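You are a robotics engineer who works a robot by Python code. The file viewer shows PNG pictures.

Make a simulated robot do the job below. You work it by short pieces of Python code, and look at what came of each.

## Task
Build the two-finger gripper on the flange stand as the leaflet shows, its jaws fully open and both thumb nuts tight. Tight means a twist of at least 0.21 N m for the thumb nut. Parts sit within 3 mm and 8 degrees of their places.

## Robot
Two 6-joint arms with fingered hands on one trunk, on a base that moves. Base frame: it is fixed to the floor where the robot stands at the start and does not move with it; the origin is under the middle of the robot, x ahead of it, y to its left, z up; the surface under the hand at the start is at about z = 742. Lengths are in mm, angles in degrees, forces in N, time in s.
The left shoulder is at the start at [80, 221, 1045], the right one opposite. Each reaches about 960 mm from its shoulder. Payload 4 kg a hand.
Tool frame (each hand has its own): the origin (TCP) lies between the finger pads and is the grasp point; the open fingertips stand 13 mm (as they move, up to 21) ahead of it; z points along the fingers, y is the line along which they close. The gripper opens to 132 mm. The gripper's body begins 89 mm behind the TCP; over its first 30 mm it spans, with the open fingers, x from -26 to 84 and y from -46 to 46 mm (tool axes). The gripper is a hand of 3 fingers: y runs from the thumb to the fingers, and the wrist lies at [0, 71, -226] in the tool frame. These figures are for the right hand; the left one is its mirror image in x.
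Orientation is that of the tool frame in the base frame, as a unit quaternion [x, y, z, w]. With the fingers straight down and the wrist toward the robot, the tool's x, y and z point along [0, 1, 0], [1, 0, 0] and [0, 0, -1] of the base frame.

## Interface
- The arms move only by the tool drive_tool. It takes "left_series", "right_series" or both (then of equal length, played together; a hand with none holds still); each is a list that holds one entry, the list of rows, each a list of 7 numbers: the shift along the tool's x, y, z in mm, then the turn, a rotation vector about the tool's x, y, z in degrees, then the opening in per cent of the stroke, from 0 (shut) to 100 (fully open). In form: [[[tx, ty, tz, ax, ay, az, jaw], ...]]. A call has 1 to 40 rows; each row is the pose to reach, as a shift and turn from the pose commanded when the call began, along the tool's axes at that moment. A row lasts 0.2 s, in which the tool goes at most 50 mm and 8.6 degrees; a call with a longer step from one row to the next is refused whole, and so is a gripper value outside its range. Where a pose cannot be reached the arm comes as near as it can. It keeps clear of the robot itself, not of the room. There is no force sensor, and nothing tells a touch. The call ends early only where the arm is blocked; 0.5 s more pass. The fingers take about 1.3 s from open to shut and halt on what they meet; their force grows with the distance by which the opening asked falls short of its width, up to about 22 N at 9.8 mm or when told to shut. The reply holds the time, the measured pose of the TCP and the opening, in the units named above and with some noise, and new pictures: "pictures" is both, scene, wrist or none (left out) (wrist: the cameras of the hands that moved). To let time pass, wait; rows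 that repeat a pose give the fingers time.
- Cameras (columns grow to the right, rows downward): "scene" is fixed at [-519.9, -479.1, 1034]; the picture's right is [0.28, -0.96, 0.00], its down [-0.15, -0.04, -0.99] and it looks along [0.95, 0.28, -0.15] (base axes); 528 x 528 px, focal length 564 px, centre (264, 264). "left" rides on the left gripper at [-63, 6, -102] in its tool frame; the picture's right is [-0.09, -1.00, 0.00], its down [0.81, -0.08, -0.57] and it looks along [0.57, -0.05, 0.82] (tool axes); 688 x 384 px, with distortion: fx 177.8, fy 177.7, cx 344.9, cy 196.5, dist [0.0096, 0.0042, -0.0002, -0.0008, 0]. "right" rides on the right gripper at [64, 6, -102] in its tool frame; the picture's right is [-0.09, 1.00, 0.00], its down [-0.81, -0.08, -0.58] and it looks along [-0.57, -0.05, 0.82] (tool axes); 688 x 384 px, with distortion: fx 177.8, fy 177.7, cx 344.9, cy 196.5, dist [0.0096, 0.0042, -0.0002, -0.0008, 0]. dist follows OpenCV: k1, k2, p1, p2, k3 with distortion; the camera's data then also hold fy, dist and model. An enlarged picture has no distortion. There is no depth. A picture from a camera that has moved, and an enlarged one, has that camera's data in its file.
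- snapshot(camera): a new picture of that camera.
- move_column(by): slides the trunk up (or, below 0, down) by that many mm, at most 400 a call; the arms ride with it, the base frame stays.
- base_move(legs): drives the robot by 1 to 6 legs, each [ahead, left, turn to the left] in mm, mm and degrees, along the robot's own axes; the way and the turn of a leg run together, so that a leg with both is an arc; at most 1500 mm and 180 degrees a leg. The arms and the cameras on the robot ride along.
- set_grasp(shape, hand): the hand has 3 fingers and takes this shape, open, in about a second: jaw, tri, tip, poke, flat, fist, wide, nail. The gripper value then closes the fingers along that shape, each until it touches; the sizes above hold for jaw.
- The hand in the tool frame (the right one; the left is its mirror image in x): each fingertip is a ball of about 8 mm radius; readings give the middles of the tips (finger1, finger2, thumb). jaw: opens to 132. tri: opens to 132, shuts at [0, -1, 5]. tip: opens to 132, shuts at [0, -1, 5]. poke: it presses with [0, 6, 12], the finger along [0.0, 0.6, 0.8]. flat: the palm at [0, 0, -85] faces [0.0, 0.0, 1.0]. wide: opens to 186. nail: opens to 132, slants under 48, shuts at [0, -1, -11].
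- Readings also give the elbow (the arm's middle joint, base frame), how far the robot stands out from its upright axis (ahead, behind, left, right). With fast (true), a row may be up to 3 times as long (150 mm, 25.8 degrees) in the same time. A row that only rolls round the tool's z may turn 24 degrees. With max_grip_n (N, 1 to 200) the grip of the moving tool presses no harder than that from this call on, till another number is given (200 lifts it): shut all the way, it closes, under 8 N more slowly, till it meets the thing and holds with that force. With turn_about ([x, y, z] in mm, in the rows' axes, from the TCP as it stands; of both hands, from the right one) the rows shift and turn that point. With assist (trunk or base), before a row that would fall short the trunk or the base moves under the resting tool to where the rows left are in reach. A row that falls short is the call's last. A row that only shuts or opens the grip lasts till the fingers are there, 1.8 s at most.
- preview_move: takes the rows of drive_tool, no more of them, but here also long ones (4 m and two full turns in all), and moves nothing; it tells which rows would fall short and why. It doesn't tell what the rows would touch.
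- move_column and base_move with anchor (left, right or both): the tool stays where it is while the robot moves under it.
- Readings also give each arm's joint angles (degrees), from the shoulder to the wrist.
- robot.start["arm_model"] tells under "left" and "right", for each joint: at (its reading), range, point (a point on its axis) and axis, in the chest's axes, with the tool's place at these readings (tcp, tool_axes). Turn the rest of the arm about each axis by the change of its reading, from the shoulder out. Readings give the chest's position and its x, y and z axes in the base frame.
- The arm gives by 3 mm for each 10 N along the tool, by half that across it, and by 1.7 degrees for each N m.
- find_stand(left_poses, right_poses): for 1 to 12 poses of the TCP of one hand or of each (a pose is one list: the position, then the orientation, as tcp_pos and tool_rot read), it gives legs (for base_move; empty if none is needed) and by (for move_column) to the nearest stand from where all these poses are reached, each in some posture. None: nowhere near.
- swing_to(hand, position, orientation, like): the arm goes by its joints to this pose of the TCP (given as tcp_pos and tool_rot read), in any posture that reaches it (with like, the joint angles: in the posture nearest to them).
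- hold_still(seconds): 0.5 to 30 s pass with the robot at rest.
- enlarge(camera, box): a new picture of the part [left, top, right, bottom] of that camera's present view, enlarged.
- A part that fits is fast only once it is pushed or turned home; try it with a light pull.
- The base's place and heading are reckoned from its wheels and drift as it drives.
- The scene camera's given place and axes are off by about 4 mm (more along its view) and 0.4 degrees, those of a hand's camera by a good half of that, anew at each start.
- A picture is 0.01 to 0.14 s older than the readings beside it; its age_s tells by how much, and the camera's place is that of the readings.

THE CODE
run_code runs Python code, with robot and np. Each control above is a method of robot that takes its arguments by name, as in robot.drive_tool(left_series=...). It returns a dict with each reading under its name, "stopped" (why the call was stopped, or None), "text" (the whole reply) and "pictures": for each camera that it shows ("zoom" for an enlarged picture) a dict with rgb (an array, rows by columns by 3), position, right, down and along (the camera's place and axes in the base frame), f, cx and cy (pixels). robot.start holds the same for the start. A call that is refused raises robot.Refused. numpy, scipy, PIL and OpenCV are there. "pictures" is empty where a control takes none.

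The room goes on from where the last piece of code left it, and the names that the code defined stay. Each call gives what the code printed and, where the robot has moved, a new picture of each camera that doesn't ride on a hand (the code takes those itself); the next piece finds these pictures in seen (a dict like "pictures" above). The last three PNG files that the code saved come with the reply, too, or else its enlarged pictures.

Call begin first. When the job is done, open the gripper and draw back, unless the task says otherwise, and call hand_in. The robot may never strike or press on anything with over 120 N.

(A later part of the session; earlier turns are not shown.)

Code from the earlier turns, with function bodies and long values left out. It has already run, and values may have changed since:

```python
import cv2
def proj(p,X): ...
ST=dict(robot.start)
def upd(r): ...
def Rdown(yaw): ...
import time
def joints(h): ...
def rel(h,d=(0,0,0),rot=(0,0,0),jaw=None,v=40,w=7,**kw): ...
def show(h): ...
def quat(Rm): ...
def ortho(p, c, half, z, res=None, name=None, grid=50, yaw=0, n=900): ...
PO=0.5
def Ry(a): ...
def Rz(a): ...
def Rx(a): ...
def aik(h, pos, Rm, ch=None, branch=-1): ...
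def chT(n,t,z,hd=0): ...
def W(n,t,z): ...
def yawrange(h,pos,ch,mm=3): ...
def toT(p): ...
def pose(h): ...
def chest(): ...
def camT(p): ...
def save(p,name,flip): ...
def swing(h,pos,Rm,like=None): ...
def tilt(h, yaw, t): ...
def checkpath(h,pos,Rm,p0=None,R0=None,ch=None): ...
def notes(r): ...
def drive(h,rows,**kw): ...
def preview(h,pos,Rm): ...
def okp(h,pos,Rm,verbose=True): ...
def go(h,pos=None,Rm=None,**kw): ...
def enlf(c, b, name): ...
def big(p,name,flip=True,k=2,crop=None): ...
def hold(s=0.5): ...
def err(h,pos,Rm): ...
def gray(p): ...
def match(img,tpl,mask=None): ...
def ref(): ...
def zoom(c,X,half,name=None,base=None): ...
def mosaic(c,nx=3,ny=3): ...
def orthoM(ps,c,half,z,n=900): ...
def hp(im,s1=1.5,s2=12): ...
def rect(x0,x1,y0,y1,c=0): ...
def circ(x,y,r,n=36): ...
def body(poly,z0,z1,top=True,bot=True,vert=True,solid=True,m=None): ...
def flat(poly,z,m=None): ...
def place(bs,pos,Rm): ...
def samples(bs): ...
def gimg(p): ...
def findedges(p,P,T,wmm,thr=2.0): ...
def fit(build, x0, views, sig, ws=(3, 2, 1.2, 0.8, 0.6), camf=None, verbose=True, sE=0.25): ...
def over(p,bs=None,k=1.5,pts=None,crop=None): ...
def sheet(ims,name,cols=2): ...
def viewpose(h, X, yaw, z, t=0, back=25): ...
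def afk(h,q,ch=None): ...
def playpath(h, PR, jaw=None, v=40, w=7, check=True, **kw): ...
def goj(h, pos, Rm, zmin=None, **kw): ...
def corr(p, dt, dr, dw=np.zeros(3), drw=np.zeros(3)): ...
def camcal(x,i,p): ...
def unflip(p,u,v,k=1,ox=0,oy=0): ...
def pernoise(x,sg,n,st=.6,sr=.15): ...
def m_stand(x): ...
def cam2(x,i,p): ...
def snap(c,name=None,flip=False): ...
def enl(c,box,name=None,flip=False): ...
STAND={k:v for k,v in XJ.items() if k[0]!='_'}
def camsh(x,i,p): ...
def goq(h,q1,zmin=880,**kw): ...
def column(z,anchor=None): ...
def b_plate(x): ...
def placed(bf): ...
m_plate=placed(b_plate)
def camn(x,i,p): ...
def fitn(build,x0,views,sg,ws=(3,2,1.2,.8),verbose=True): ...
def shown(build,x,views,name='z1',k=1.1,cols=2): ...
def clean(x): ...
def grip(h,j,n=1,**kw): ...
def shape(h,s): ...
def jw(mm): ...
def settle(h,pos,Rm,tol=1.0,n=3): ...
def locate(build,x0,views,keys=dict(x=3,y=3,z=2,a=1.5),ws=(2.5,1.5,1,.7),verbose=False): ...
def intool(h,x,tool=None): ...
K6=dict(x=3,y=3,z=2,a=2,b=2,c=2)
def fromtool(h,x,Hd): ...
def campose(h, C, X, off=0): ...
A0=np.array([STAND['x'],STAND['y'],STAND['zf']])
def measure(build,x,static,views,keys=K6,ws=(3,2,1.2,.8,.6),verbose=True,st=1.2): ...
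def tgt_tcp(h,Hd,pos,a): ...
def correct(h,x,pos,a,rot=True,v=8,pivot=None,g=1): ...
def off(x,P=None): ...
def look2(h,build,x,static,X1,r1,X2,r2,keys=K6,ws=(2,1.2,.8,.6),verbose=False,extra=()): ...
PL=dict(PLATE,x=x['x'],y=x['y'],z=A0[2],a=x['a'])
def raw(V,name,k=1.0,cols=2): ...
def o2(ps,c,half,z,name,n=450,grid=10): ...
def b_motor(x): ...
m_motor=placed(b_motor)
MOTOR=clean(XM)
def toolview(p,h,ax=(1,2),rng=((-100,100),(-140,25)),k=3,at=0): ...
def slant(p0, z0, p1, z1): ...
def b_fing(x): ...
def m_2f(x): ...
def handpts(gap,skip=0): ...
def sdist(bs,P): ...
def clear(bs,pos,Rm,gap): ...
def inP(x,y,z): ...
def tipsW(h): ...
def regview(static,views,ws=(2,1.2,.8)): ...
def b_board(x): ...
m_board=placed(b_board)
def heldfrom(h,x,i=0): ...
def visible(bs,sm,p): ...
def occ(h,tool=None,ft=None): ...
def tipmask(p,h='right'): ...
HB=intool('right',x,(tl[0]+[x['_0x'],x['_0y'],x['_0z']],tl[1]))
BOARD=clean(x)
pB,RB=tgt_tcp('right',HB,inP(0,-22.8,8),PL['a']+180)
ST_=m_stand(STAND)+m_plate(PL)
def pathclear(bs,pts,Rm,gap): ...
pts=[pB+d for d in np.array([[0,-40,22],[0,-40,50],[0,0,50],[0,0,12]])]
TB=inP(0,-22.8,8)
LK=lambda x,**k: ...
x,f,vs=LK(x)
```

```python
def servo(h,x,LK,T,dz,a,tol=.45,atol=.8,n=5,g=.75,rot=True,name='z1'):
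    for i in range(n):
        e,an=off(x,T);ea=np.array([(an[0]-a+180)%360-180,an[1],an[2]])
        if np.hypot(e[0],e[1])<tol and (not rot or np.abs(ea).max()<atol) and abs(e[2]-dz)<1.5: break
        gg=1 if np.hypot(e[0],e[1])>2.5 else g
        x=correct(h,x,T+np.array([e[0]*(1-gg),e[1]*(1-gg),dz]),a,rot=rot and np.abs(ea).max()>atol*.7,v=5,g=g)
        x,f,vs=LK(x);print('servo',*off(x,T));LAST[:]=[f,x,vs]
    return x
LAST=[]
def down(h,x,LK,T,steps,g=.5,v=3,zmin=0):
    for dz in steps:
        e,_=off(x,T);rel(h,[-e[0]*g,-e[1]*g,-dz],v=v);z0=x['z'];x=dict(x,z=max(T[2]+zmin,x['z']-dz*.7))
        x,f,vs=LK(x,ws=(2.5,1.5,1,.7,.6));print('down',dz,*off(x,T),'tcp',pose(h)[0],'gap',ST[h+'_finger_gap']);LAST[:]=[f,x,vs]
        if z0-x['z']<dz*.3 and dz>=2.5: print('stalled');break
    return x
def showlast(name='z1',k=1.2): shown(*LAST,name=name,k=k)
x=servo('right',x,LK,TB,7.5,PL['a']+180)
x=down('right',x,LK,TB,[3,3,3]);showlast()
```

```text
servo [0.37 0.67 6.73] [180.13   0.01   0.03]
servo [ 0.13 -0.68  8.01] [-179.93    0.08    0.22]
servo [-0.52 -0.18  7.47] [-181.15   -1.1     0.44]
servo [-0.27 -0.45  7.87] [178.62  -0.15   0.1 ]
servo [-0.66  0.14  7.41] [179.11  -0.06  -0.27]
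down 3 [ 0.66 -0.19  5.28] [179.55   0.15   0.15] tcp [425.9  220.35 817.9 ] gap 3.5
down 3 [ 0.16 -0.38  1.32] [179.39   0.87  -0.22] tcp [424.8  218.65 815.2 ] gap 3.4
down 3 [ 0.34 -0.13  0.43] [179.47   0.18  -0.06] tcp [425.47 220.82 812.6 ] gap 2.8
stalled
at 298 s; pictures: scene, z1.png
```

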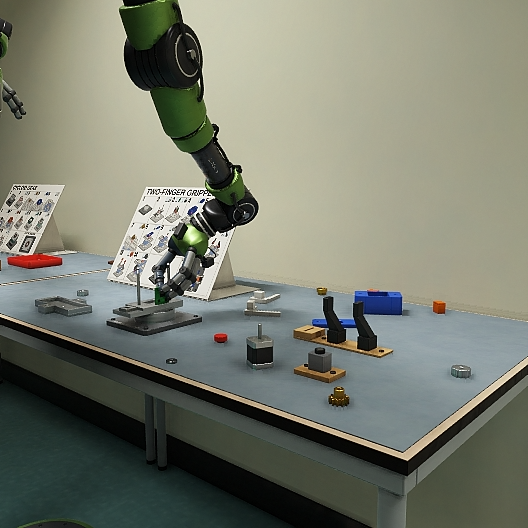

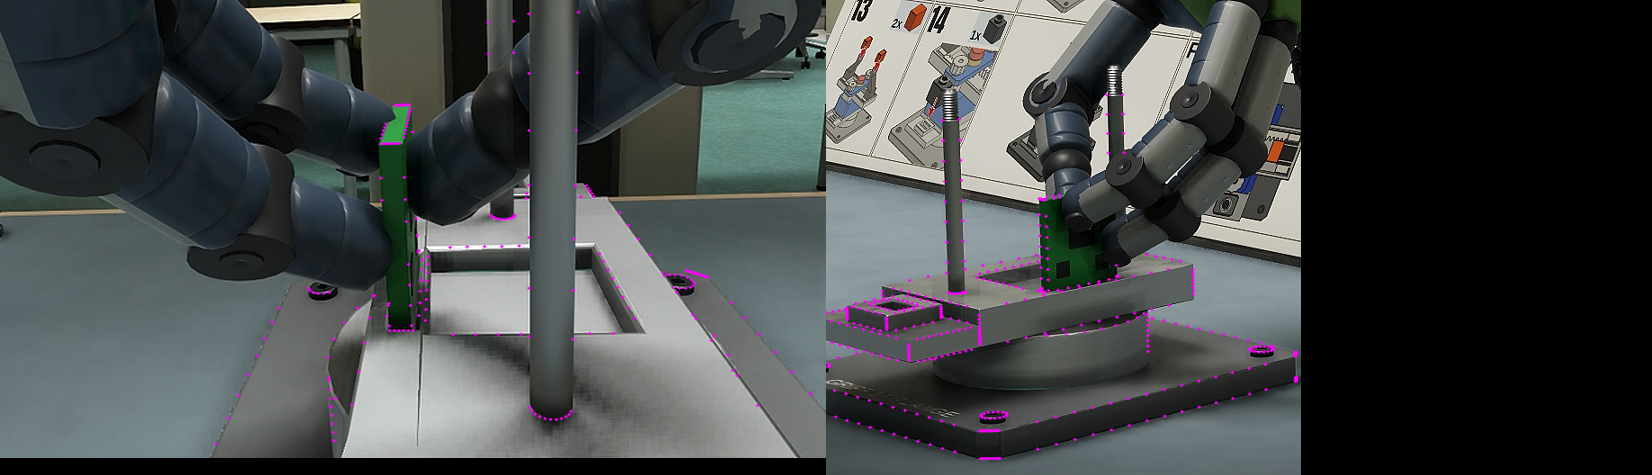

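```python
x=down('right',x,LK,TB,[2]);rel('right',[0,0,2])
grip('right',jw(13),2);print(ST['right_finger_gap'])
rel('right',[0,0,25],v=6);rel('right',[0,0,30],v=12);rel('right',[10,-70,15],v=20)
x,f,vs=LK(x);print(off(x,TB));shown(f,x,vs);BOARD_=clean(x)
```

```text
down 2 [-1.3  -2.23  1.14] [178.2    0.36  -0.71] tcp [426.98 220.4  812.5 ] gap 2.6
12.1
(array([-1.88, -2.53,  0.86]), array([178.46,  -0.1 ,  -0.62]))
at 305 s; pictures: scene, z1.png
```

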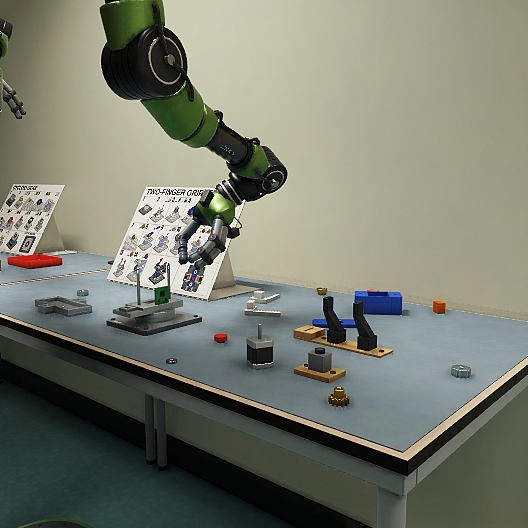

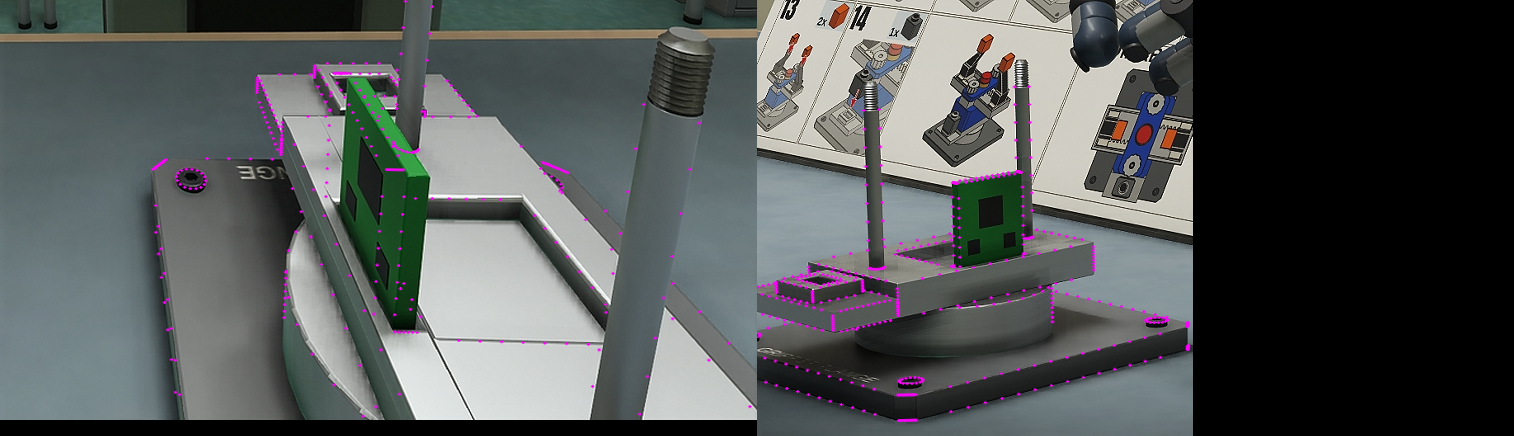

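```python
x=dict(BOARD,x=TB[0],y=TB[1],z=TB[2],a=PL['a']+180,b=0,c=0)
x,f=measure(m_board,x,ST_,vs,K6,ws=(1.5,1,.7));print(off(x,TB));shown(f,x,vs);BOARD_=clean(x)
go('right',[470,100,905],Ry(-12)@RB)
goj('right',[480,40,950],Rdown(100),zmin=830);show('right')
Rg=Rdown(90+MOTOR['a']);pm=np.array([MOTOR['x'],MOTOR['y'],0])
print(aik('right',pm+[0,0,786],Rg),okp('right',pm+[0,0,860],Rg))
```

```text
fit {'x': (416.58, 0.37), 'y': (218.92, 0.4), 'z': (779.05, 0.19), 'a': (179.27, 0.74), 'b': (-0.22, 0.63), 'c': (0.09, 0.78)} n [189, 484] med [0.29, 0.12]
  cam shifts [array([ 0.38, -0.2 , -0.15]), array([-0.05,  0.11, -0.11])]
(array([-0.96, -1.37,  0.51]), array([179.27,  -0.22,   0.09]))
code29:35: RuntimeWarning: invalid value encountered in arccos
  tl=max(np.degrees(np.arccos(-Rr[2,2])) for _,Rr in PR)
goj box [470.  40. 881.] [565.  98. 950.] tilt 30
right [480.2  43.9 950.8] yaw 100.2 z [0.001, -0.002, -1.0] gap 12.4 q [ -7.3 -16.7   0.  108.4 -40.  -89.6 -92.9] t 313.0
(array([ 29.05, -16.31,   0.  ,  78.78, -43.89, -68.17, -72.7 ]), np.float64(46.8283375579514), array([ 137.07,  107.94, 1202.82])) True
at 313 s; pictures: scene, z1.png
```

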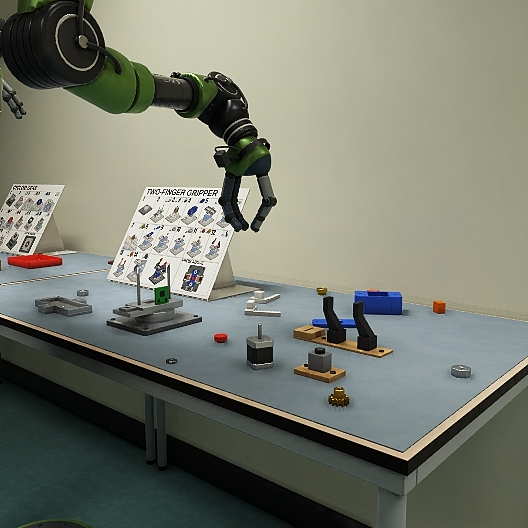

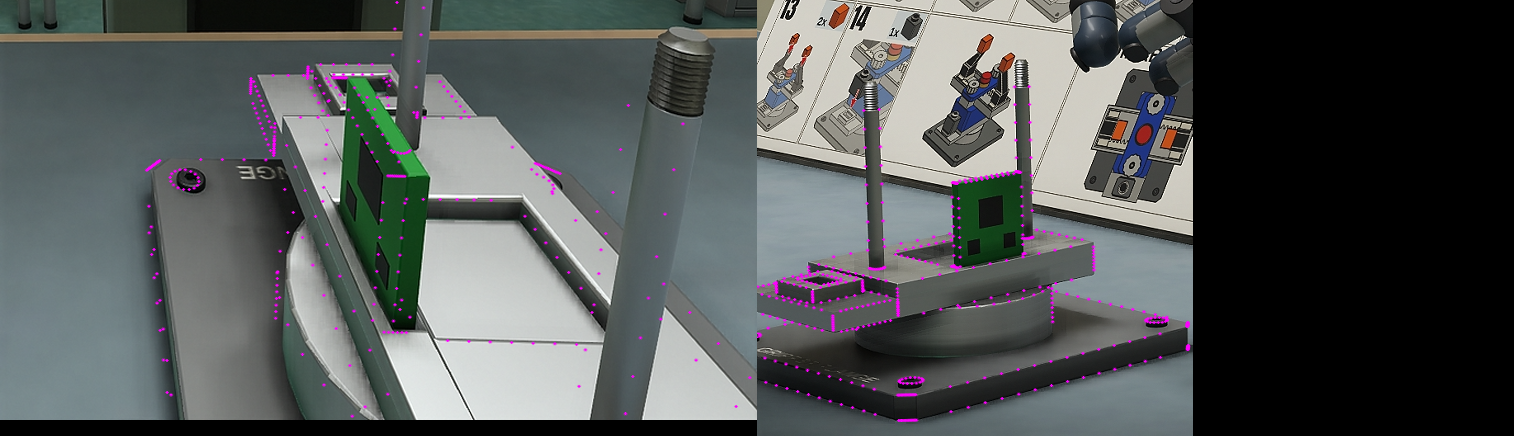

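```python
def grads(p):
    if 'gx' not in p:
        g=gimg(p);p['gx']=cv2.Sobel(g,cv2.CV_32F,1,0,ksize=3)/8;p['gy']=cv2.Sobel(g,cv2.CV_32F,0,1,ksize=3)/8
    return p['gx'],p['gy']
def escore(p,P,T,D,cap=6):
    # edge score of points P shifted by each row of D
    if len(P)==0: return np.zeros(len(D))
    gx,gy=grads(p);H,Wd=gx.shape[:2];uv=proj(p,P);t=proj(p,P+T*.2)-uv;t/=np.linalg.norm(t,axis=1)[:,None]+1e-9
    J=np.stack([proj(p,P+e)-uv for e in np.eye(3)],2)
    q=uv[None]+np.einsum('nij,dj->dni',J,D)-PO;u=np.rint(q[...,0]).astype(int);v=np.rint(q[...,1]).astype(int)
    ok=(u>=0)&(u<Wd)&(v>=0)&(v<H);u=np.clip(u,0,Wd-1);v=np.clip(v,0,H-1)
    a=gx[v,u];b=gy[v,u];gn=np.sqrt(((a*-t[None,:,1,None]+b*t[None,:,0,None])**2).mean(2));gt=np.sqrt(((a*t[None,:,0,None]+b*t[None,:,1,None])**2).mean(2))
    return (np.sqrt(np.clip(gn-gt,0,cap))*ok).sum(1)
def coarse_cam(p,bs,nb0=0,r=4):
    sm=samples(bs);v=visible(bs,sm,p)&(sm[5]>=nb0);s=np.arange(-r,r+.01,.25)
    D=np.array([a*p['right']+b*p['down'] for a in s for b in s]);sc=escore(p,sm[0][v],sm[1][v],D)
    sc=cv2.GaussianBlur(sc.reshape(len(s),len(s)),(0,0),1).ravel()*(1-.03*(D**2).sum(1)/4)
    return -D[sc.argmax()]
def coarse_part(build,x,static,cams,r=(3,3,3),step=.5):
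    hb=build(x);bs=hb+static;sm=samples(bs);ax=[np.arange(-a,a+.01,step) if a else np.zeros(1) for a in r]
    D=np.stack(np.meshgrid(*ax,indexing='ij'),-1).reshape(-1,3);sc=0
    for p in cams:
        v=visible(bs,sm,p)&(sm[5]<len(hb));sc=sc+escore(p,sm[0][v],sm[1][v],D)
    from scipy.ndimage import gaussian_filter
    sc=gaussian_filter(sc.reshape([len(a) for a in ax]),.6,mode='nearest').ravel()*(1-.02*(D**2).sum(1)/4)
    d=D[sc.argmax()];return dict(x,x=x['x']+d[0],y=x['y']+d[1],z=x['z']+d[2])
def measure(build,x,static,views,keys=K6,ws=(1.2,.8,.6),verbose=True,st=1.5,r=(3,3,3)):
    x=clean(x);sg=dict(keys);hb=build(x)
    for i,p in enumerate(views):
        d=coarse_cam(p,hb+static,len(hb),4 if p['cam']!='scene' else 2.5)
        for j,k in enumerate('xyz'): x[f'_{i}{k}']=d[j];sg[f'_{i}{k}']=st
        if p['cam']!='scene':
            for k in 'abc': x[f'_{i}{k}']=0;sg[f'_{i}{k}']=.15
    ghost=[dict(b,top=False,bot=False,vert=False) for b in hb]
    y=fit(lambda y:ghost+static,x,views,{k:v for k,v in sg.items() if k[0]=='_'},ws=(1.5,1),camf=camn,verbose=False)
    y=coarse_part(build,y,static,[camn(y,i,p) for i,p in enumerate(views)],[a if k in keys else 0 for a,k in zip(r,'xyz')])
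    f=lambda y: build(y)+static
    x=fit(f,y,views,sg,ws=ws,camf=camn,verbose=verbose)
    if verbose: print('  cam shifts',[np.array([x[f'_{i}{k}'] for k in 'xyz']) for i in range(len(views))])
    return x,f
def camn(x,i,p):
    d=np.array([x.get(f'_{i}{k}',0) for k in 'xyz']);q=corr(p,[0,0,0],[0,0,0],d,np.array([x.get(f'_{i}{k}',0) for k in 'abc']))
    if 'occ' in p and p['cam']!='scene': q['occ']=p['occ']+np.r_[d,0]
    return q
def look2(h,build,x,static,X1,r1,X2,r2,keys=K6,ws=None,verbose=False,extra=(),r=(3,3,3)):
    vs=[tipmask(zoom(h,X1,r1),h),tipmask(zoom('scene',X2,r2),h)]+[tipmask(zoom(*e),h) for e in extra]
    x,f=measure(build,x,static,vs,keys,(1.5,1,.7,.6),verbose,r=r);LAST[:]=[f,x,vs];return x,f,vs
x=dict(BOARD,x=TB[0],y=TB[1],z=TB[2],a=PL['a']+180,b=0,c=0)
t=time.time();x,f=measure(m_board,x,ST_,vs,K6);print(off(x,TB),time.time()-t);shown(f,x,vs);BOARD_=clean(x)
go('right',pm+[0,0,850],Rg,jaw=jw(60));print(settle('right',pm+[0,0,850],Rg))
def findpart(h,build,x,X,r,keys=dict(x=3,y=3,a=3),scene=False,rr=(4,4,0)):
    v=tipmask(zoom(h,X,r));y=coarse_part(build,clean(x),[],[v],rr);y=fit(build,y,[v],keys,ws=(2,1.2,.8));LAST[:]=[build,y,[v]];return y
xm=findpart('right',m_motor,MOTOR,pm+[0,0,775],45);showlast('z2')
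```

```text
fit {'x': (417.73, 0.32), 'y': (220.26, 0.31), 'z': (778.92, 0.19), 'a': (179.22, 0.53), 'b': (0.17, 0.5), 'c': (0.11, 0.65)} n [318, 490] med [0.12, 0.12]
  cam shifts [array([ 0.26, -2.64, -1.14]), array([-0.06,  0.14, -0.1 ])]
(array([ 0.19, -0.04,  0.38]), array([179.22,   0.17,   0.11])) 6.000106573104858
(array([ 0.27, -0.18,  1.2 ]), array([0.  , 0.  , 0.54]))
fit {'x': (357.63, 0.14), 'y': (-92.1, 0.13), 'a': (-27.9, 0.79)} n [209] med [0.2]
at 317 s; pictures: scene, z1.png, z2.png
```

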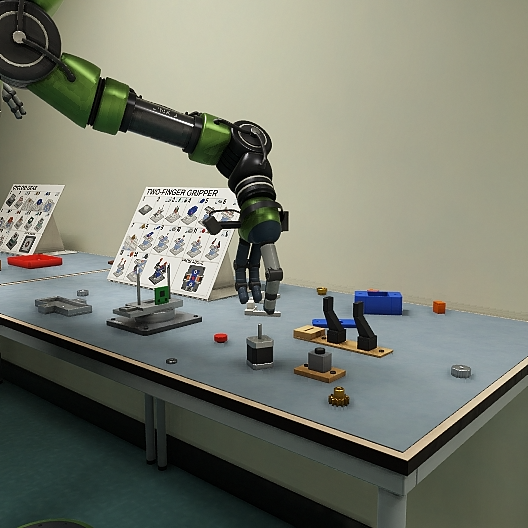

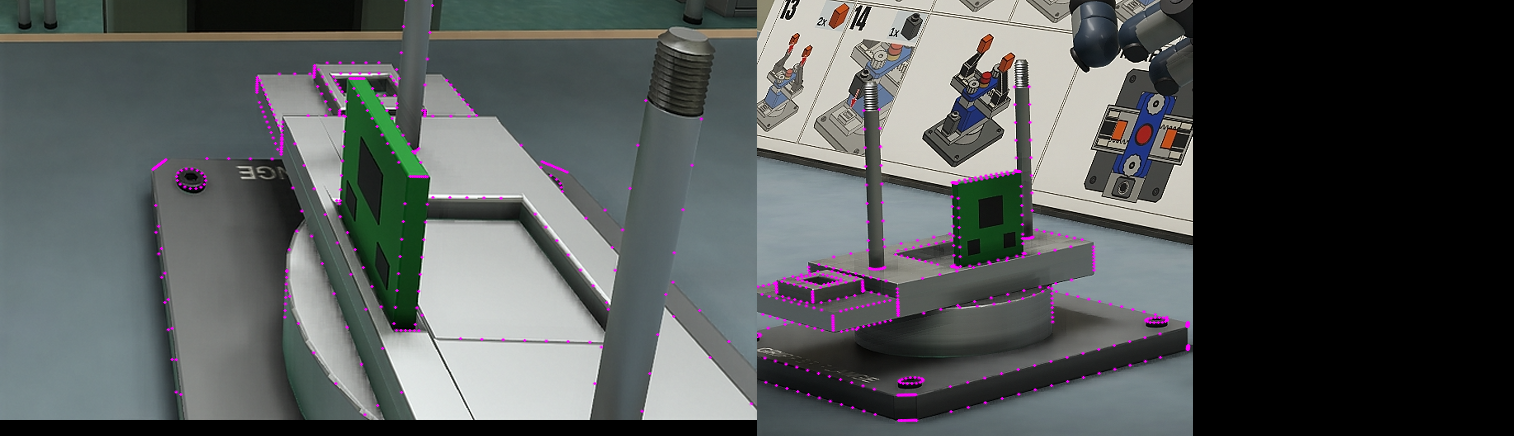

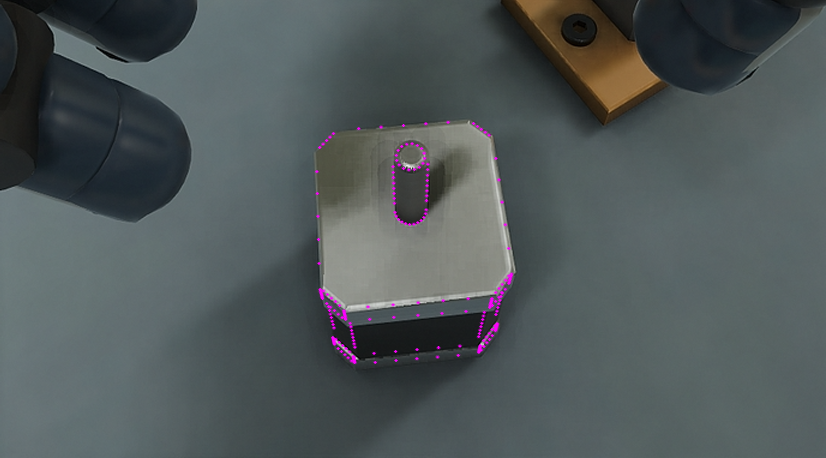

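```python
def aim(h,build,x,X,r,tool_target,keys=dict(x=3,y=3,z=2,a=3),rr=(3,3,2)):
    # part seen from the hand; returns fit and the move that puts the TCP at tool_target(part)
    y=findpart(h,build,x,X,r,keys,rr);return y,tool_target(y)-pose(h)[0]
Rg=Rdown(90+xm['a'])@Rx(3)
tt=lambda y: np.array([y['x'],y['y'],y['z']+42-3.3+4-1.3])
go('right',tt(xm)+[0,0,18],Rg,jaw=jw(50),v=12)
xm,d=aim('right',m_motor,xm,pm+[0,0,775],45,tt);print(d)
rel('right',d,v=5)
xm,d=aim('right',m_motor,xm,pm+[0,0,775],45,tt);print(d,tipsW('right')-[xm['x'],xm['y'],xm['z']+42])
sheet([over(LAST[2][0],m_motor(xm),k=1.2),over(zoom('scene',pm+[0,0,780],45),k=.87)],'z1')
```

```text
fit {'x': (357.08, 0.24), 'y': (-92.98, 0.22), 'z': (742.56, 0.61), 'a': (-27.38, 0.72)} n [220] med [0.18]
[ -0.58   1.51 -17.34]
fit {'x': (355.88, 0.18), 'y': (-92.45, 0.18), 'z': (743.08, 0.46), 'a': (-26.71, 0.63)} n [220] med [0.14]
[-1.79  0.83 -0.72] [[  6.1   33.49  -6.55]
 [ 27.82  22.14  -6.14]
 [-14.25 -31.65  -1.91]]
at 320 s; pictures: scene, z1.png
```

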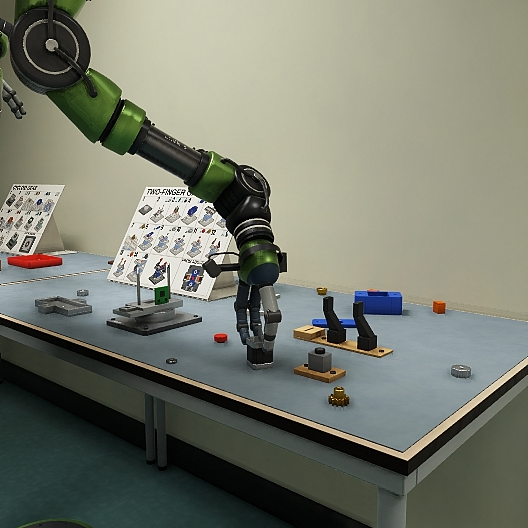

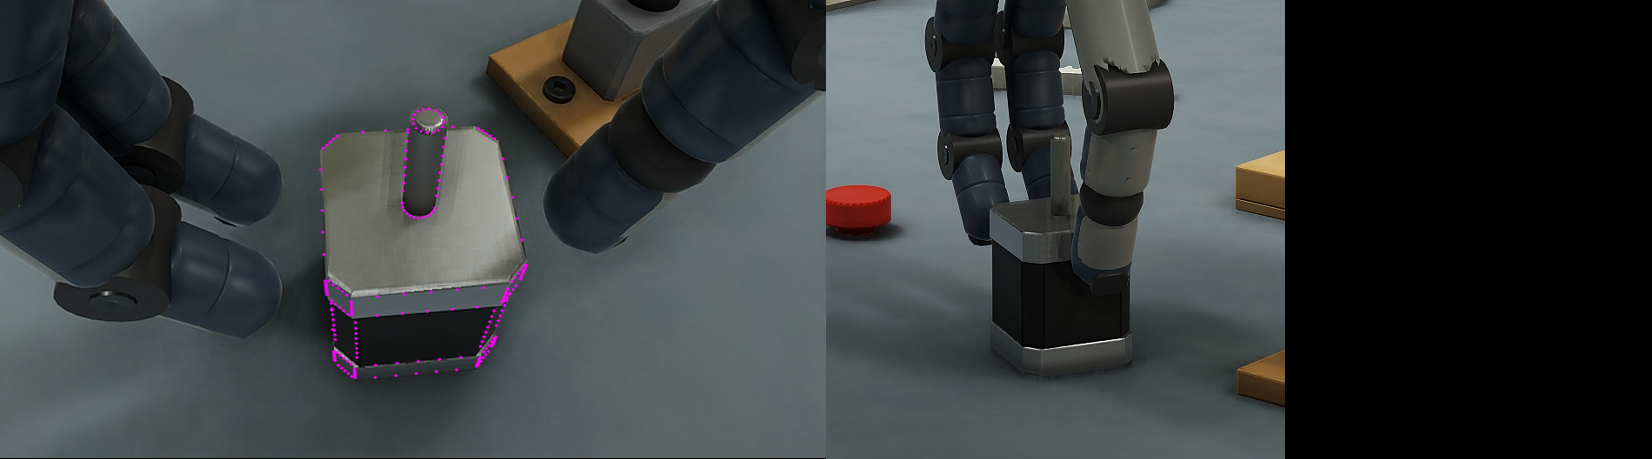

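```python
rel('right',[-1.6,.8,-2.6],v=3)
grip('right',jw(38));grip('right',0,2,max_grip_n=18);print(ST['right_finger_gap'],ST['right_fingertips'])
xm=findpart('right',m_motor,dict(xm,b=0,c=0),pm+[0,0,775],45,K6,(2,2,2));print(tipsW('right')-[xm['x'],xm['y'],xm['z']+42]);HM=intool('right',xm)
rel('right',[0,0,12],v=4);hold(1)
xm=findpart('right',m_motor,fromtool('right',xm,HM),pose('right')[0],45,K6,(2,2,2));print(tipsW('right')-[xm['x'],xm['y'],xm['z']+42]);HM=intool('right',xm)
sheet([over(LAST[2][0],m_motor(xm),k=1.2),over(zoom('scene',pm+[0,0,790],45),k=.87)],'z1')
```

```text
30.7 [[12.0, 23.5, 4.6], [-11.9, 23.5, 4.6], [-0.1, -22.6, 2.5]]
fit {'x': (356.44, 0.21), 'y': (-92.51, 0.22), 'z': (744.35, 0.46), 'a': (-26.76, 0.68), 'b': (0.49, 0.41), 'c': (-1.24, 0.27)} n [212] med [0.11]
[[  1.38  26.69 -11.69]
 [ 22.53  15.56 -11.75]
 [ -9.29 -19.6   -7.31]]
fit {'x': (355.9, 0.21), 'y': (-92.23, 0.25), 'z': (754.28, 0.48), 'a': (-26.75, 0.69), 'b': (0.74, 0.42), 'c': (-1.38, 0.26)} n [204] med [0.12]
[[ -0.36  26.14 -10.18]
 [ 20.79  15.01 -10.17]
 [-11.04 -20.15  -5.73]]
at 325 s; pictures: scene, z1.png
```

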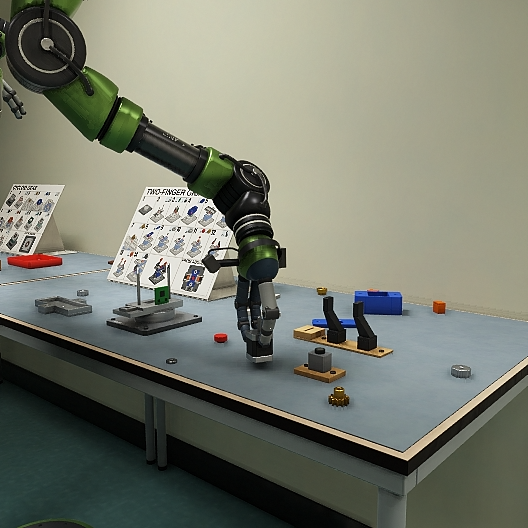

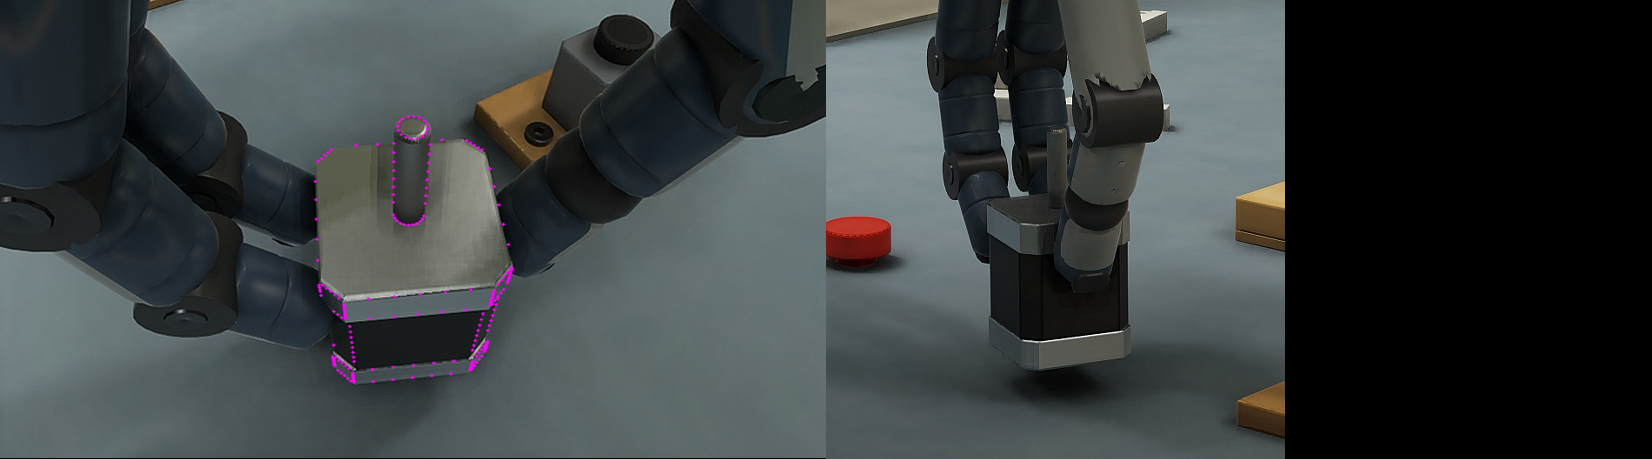

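```python
xm=correct('right',xm,[xm['x'],xm['y'],744.3],xm['a'],v=3)
grip('right',0,3,max_grip_n=6)
xm=findpart('right',m_motor,xm,pose('right')[0],45,K6,(2,2,2));print(ST['right_finger_gap'],ST['right_fingertips'],intool('right',xm)[0])
grip('right',jw(44),2)
xm=findpart('right',m_motor,xm,pose('right')[0],45,K6,(2,2,3));print(ST['right_finger_gap'],intool('right',xm)[0],tipsW('right')-[xm['x'],xm['y'],xm['z']+42])
```

```text
fit {'x': (355.33, 0.23), 'y': (-92.65, 0.25), 'z': (745.92, 0.49), 'a': (-26.61, 0.66), 'b': (0.3, 0.45), 'c': (1.82, 0.28)} n [215] med [0.13]
30.3 [[12.0, 23.5, 4.6], [-11.9, 23.5, 4.6], [-0.5, -25.3, 4.1]] [-0.16 -0.87 37.22]
fit {'x': (355.3, 0.24), 'y': (-92.41, 0.25), 'z': (743.39, 0.54), 'a': (-26.87, 0.69), 'b': (0.07, 0.45), 'c': (0.26, 0.3)} n [218] med [0.13]
43.0 [-0.15 -0.7  40.45] [[  4.28  33.94  -7.67]
 [ 24.8   22.7   -7.48]
 [-13.48 -24.91  -5.2 ]]
at 329 s; pictures: scene, 714_zoom.png, 717_zoom.png
```

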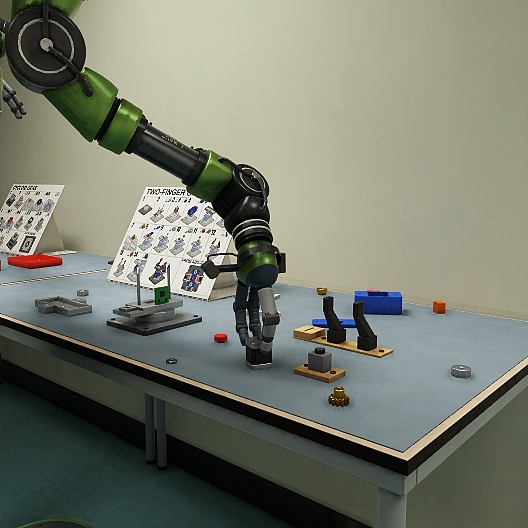

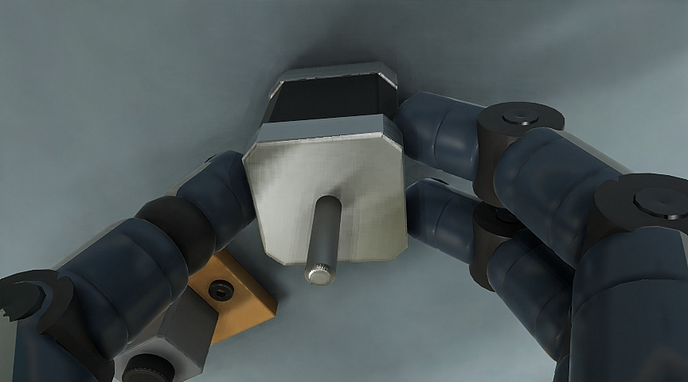

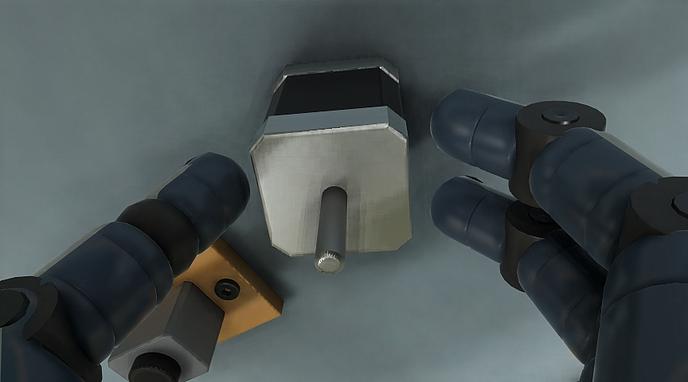

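```python
rel('right',[0,0,1.2],v=3)
grip('right',0,3,max_grip_n=12)
rel('right',[0,0,10],v=4);hold(.5)
xm=findpart('right',m_motor,dict(xm,z=xm['z']+8.5),pose('right')[0],45,K6,(2,2,3));print(tipsW('right')-[xm['x'],xm['y'],xm['z']+42]);HM=intool('right',xm)
TM=inP(0,0,8)
pM,RM=tgt_tcp('right',HM,TM,PL['a']);print(pM,RM[:,2])
ST_=m_stand(STAND)+m_plate(PL)+m_board(BOARD_)
print([clear(ST_,pM+[0,0,dz],RM,32) for dz in (8,10,12,14,20,40)])
go('right',pose('right')[0]+[0,0,100],v=15)
go('right',pM+[0,-100,85],RM,v=20)
go('right',pM+[0,0,85],RM,v=15);print(settle('right',pM+[0,0,85],RM))
go('right',pM+[0,0,50],RM,v=10)
LK=lambda x,**k: look2('right',m_motor,x,ST_,A0+[-5,0,35],65,A0+[0,0,45],70,**k)
x,f,vs=LK(fromtool('right',xm,HM));print(off(x,TM));showlast()
```

```text
fit {'x': (353.94, 0.23), 'y': (-92.96, 0.23), 'z': (755.46, 0.49), 'a': (-27.07, 0.73), 'b': (1.03, 0.42), 'c': (-1.36, 0.27)} n [211] med [0.11]
[[  1.83  26.85  -8.64]
 [ 23.04  16.71  -8.38]
 [ -8.75 -20.07  -6.36]]
[417.85 243.72 817.62] [ 0.03 -0.01 -1.  ]
[(-6.7, array([  0., -25.,   4.])), (-4.7, array([  0., -25.,   4.])), (-2.7, array([  0., -25.,   4.])), (-0.7, array([  0., -25.,   4.])), (5.3, array([  0., -25.,   4.])), (23.5, array([-12.,  24.,   5.]))]
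(array([-0.2 ,  0.04, -0.28]), array([-0.18, -0.02,  0.08]))
(array([ 1.76,  0.22, 46.48]), array([-0.78, -0.36,  0.93]))
at 342 s; pictures: scene, z1.png
```

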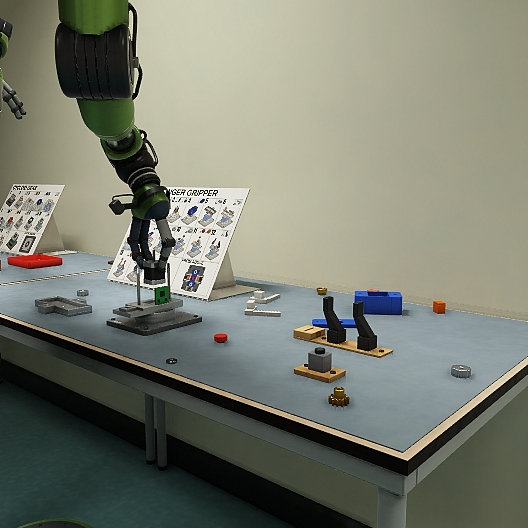

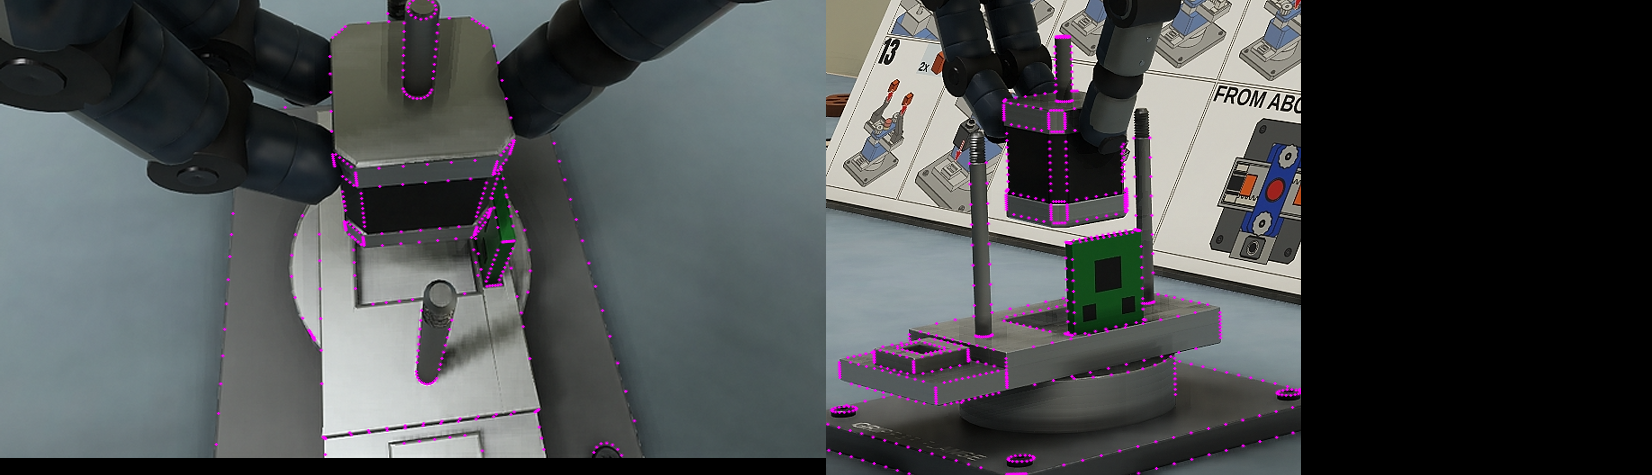

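```python
x=correct('right',x,TM+[0,0.3,16],PL['a'],v=8)
LK=lambda x,**k: look2('right',m_motor,x,ST_,A0+[-8,0,28],55,A0+[0,0,35],60,**k)
x,f,vs=LK(x);print(off(x,TM));print(tipsW('right')+[x['_0x'],x['_0y'],x['_0z']]-inP(0,-22.8,48.4))
x=servo('right',x,LK,TM,13,PL['a'],tol=.5,atol=1,n=4);print(tipsW('right')+[x['_0x'],x['_0y'],x['_0z']]-inP(0,-22.8,48.4));showlast()
```

```text
(array([-1.48,  0.13, 16.61]), array([-0.07, -0.12,  0.14]))
[[-13.72  46.38  10.86]
 [ 10.97  46.27  11.43]
 [ -2.5   -0.42  13.52]]
servo [ 0.16  0.34 12.64] [-0.16  0.13 -0.19]
[[-12.21  46.31   7.92]
 [ 12.48  46.2    8.48]
 [ -0.99  -0.49  10.58]]
at 344 s; pictures: scene, z1.png
```

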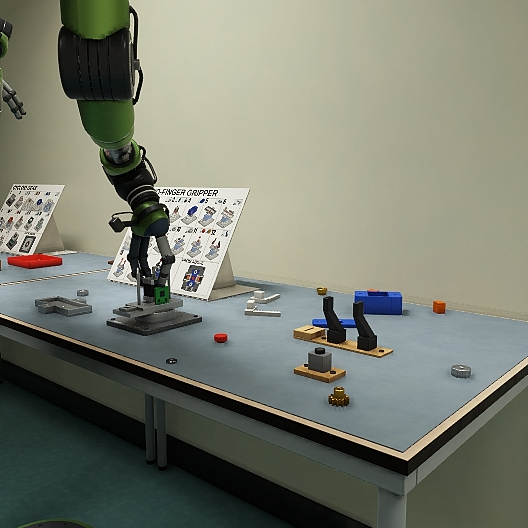

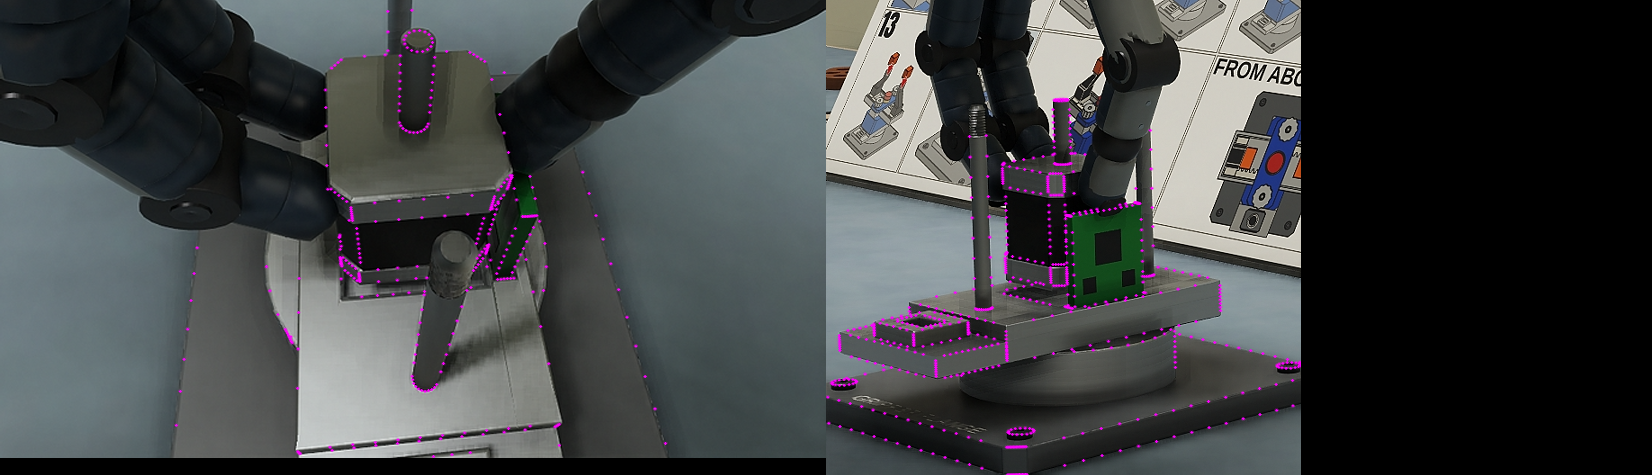

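```python
grip('right',jw(42),2)
x,f,vs=LK(dict(x,z=TM[2]+2),r=(2,2,6));print(off(x,TM));showlast()
```

```text
(array([ 0.54, -0.09,  2.1 ]), array([-0.5 , -0.05, -0.12]))
at 345 s; pictures: scene, z1.png
```

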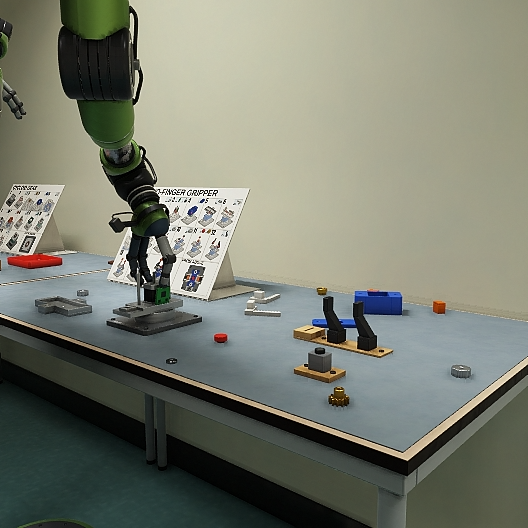

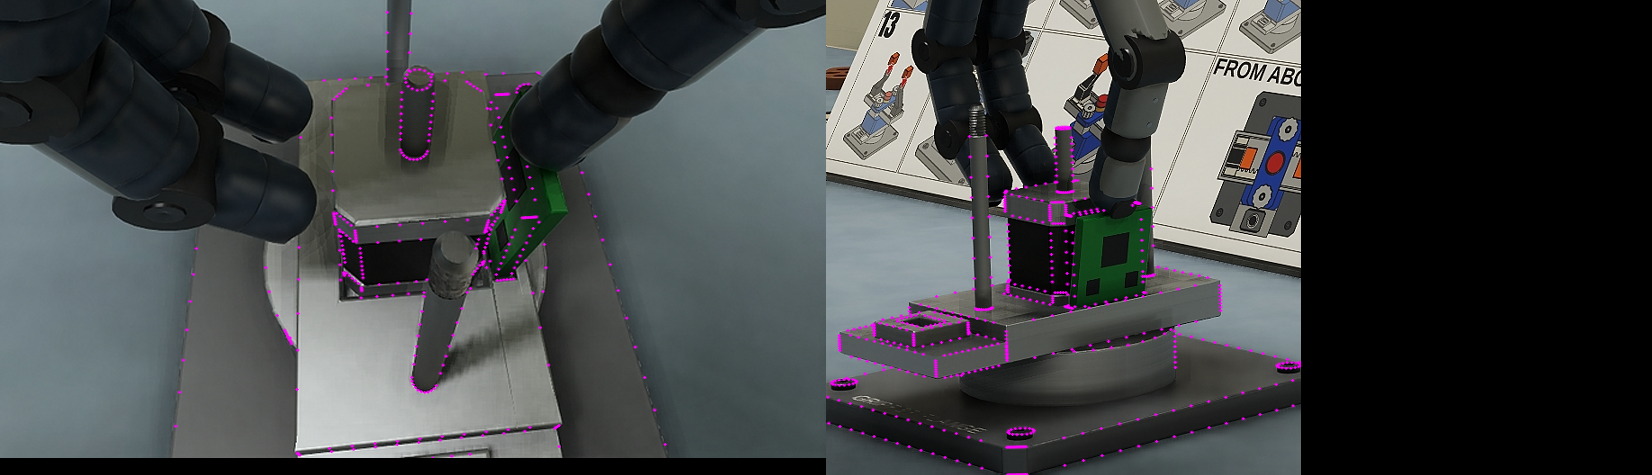

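```python
MOT_=clean(x)
rel('right',[0,4.5,0],v=1.5)
ST_=m_stand(STAND)+m_plate(PL)+m_motor(MOT_)
LKB=lambda x,**k: look2('right',m_board,x,ST_,A0+[-8,0,28],55,A0+[0,0,35],60,keys=dict(x=.7,y=.7,z=1,a=2,b=2,c=5),r=(1,1,1),**k)
xb,f,vs=LKB(BOARD_);print(off(xb,TB));showlast('z1')
rel('right',[0,0,15],v=4)
xb,f,vs=LKB(xb);print(off(xb,TB));showlast('z2')
```

```text
(array([ 0.05, -0.74, -0.02]), array([179.15,  -0.77,  -1.86]))
(array([ 1.04, -1.73, -0.65]), array([179.45,  -0.63,  -2.75]))
at 349 s; pictures: scene, z1.png, z2.png
```

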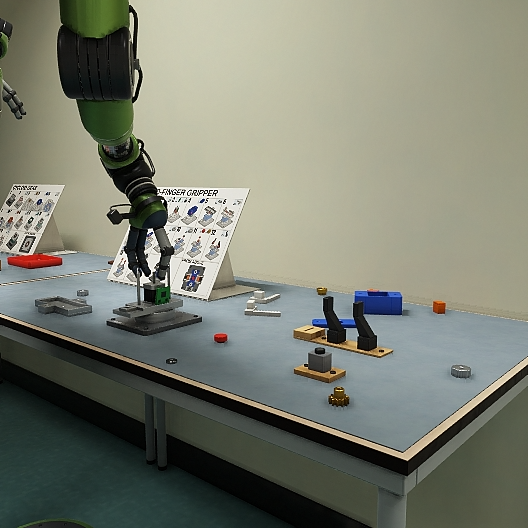

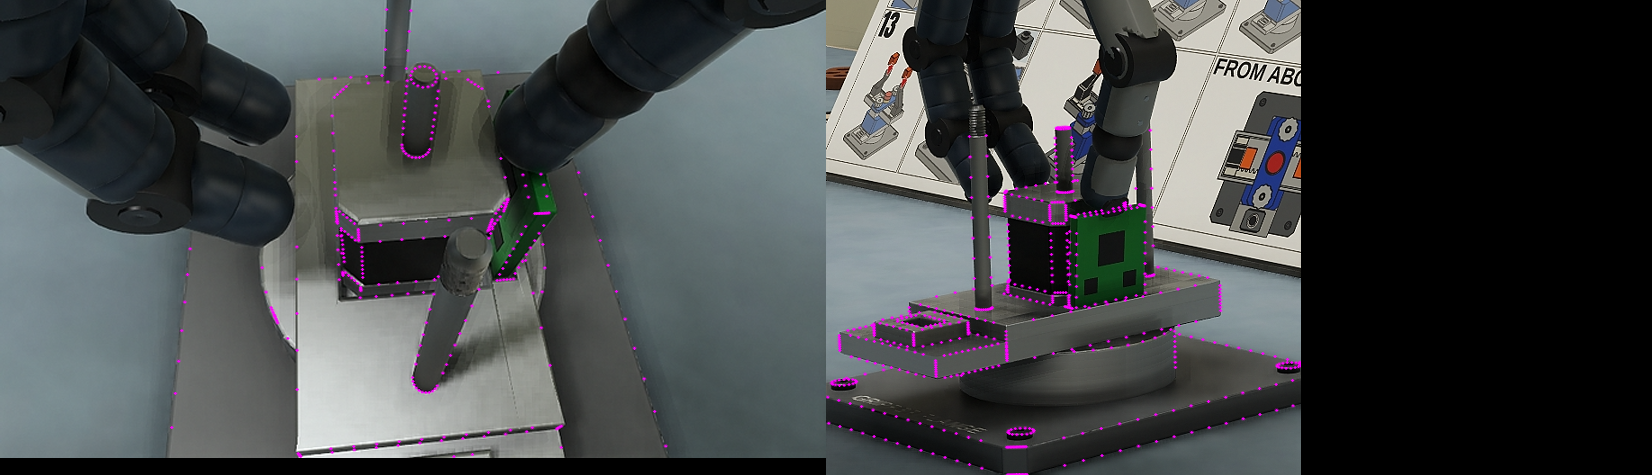

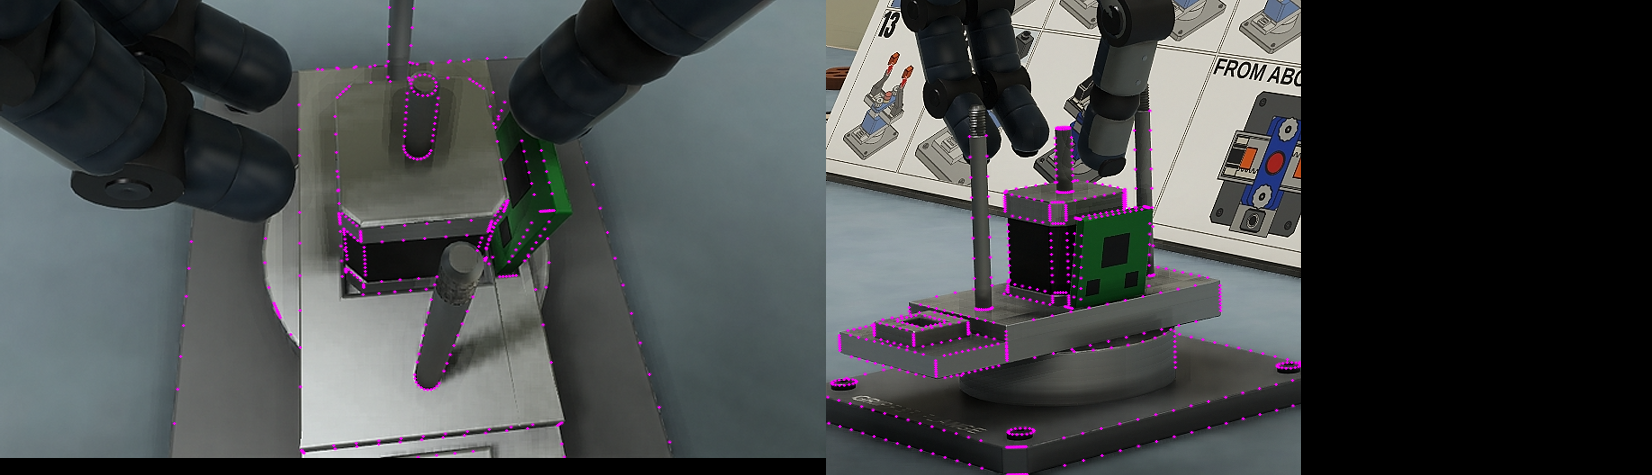

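```python
rel('right',[0,-3.5,12],v=8)
Rv=Rdown(90+PL['a']);go('right',inP(0,0.8,52+13.5+12),Rv,jaw=jw(12),v=10);print(settle('right',inP(0,0.8,52+13.5+12),Rv))
rel('right',[0,0,-11],v=4);print(pose('right')[0])
ST_=m_stand(STAND)+m_plate(PL)
LK=lambda x,**k: look2('right',m_motor,x,ST_,A0+[-8,0,28],55,A0+[0,0,35],60,r=(1,1,3),**k)
for i in range(2):
    rel('right',[0,0,-3.5],v=2);x,f,vs=LK(MOT_);print(pose('right')[0],off(x,TM),ST['right_fingertips'])
showlast()
```

```text
(array([-0.31,  1.02, -0.66]), array([0.22, 0.05, 0.32]))
[417.43 243.84 838.5 ]
[417.6 243.7 838.1] (array([0.63, 0.15, 2.03]), array([-0.32, -0.09, -0.03])) [[11.9, 13.3, 5.6], [-12.3, 13.9, 4.7], [0.3, -15.1, 3.3]]
[417.79 242.8  835.3 ] (array([0.72, 0.25, 1.81]), array([-0.16, -0.15, -0.12])) [[11.8, 8.5, 3.3], [-12.2, 9.5, 3.3], [0.3, -10.7, 1.4]]
at 355 s; pictures: scene, z1.png
```

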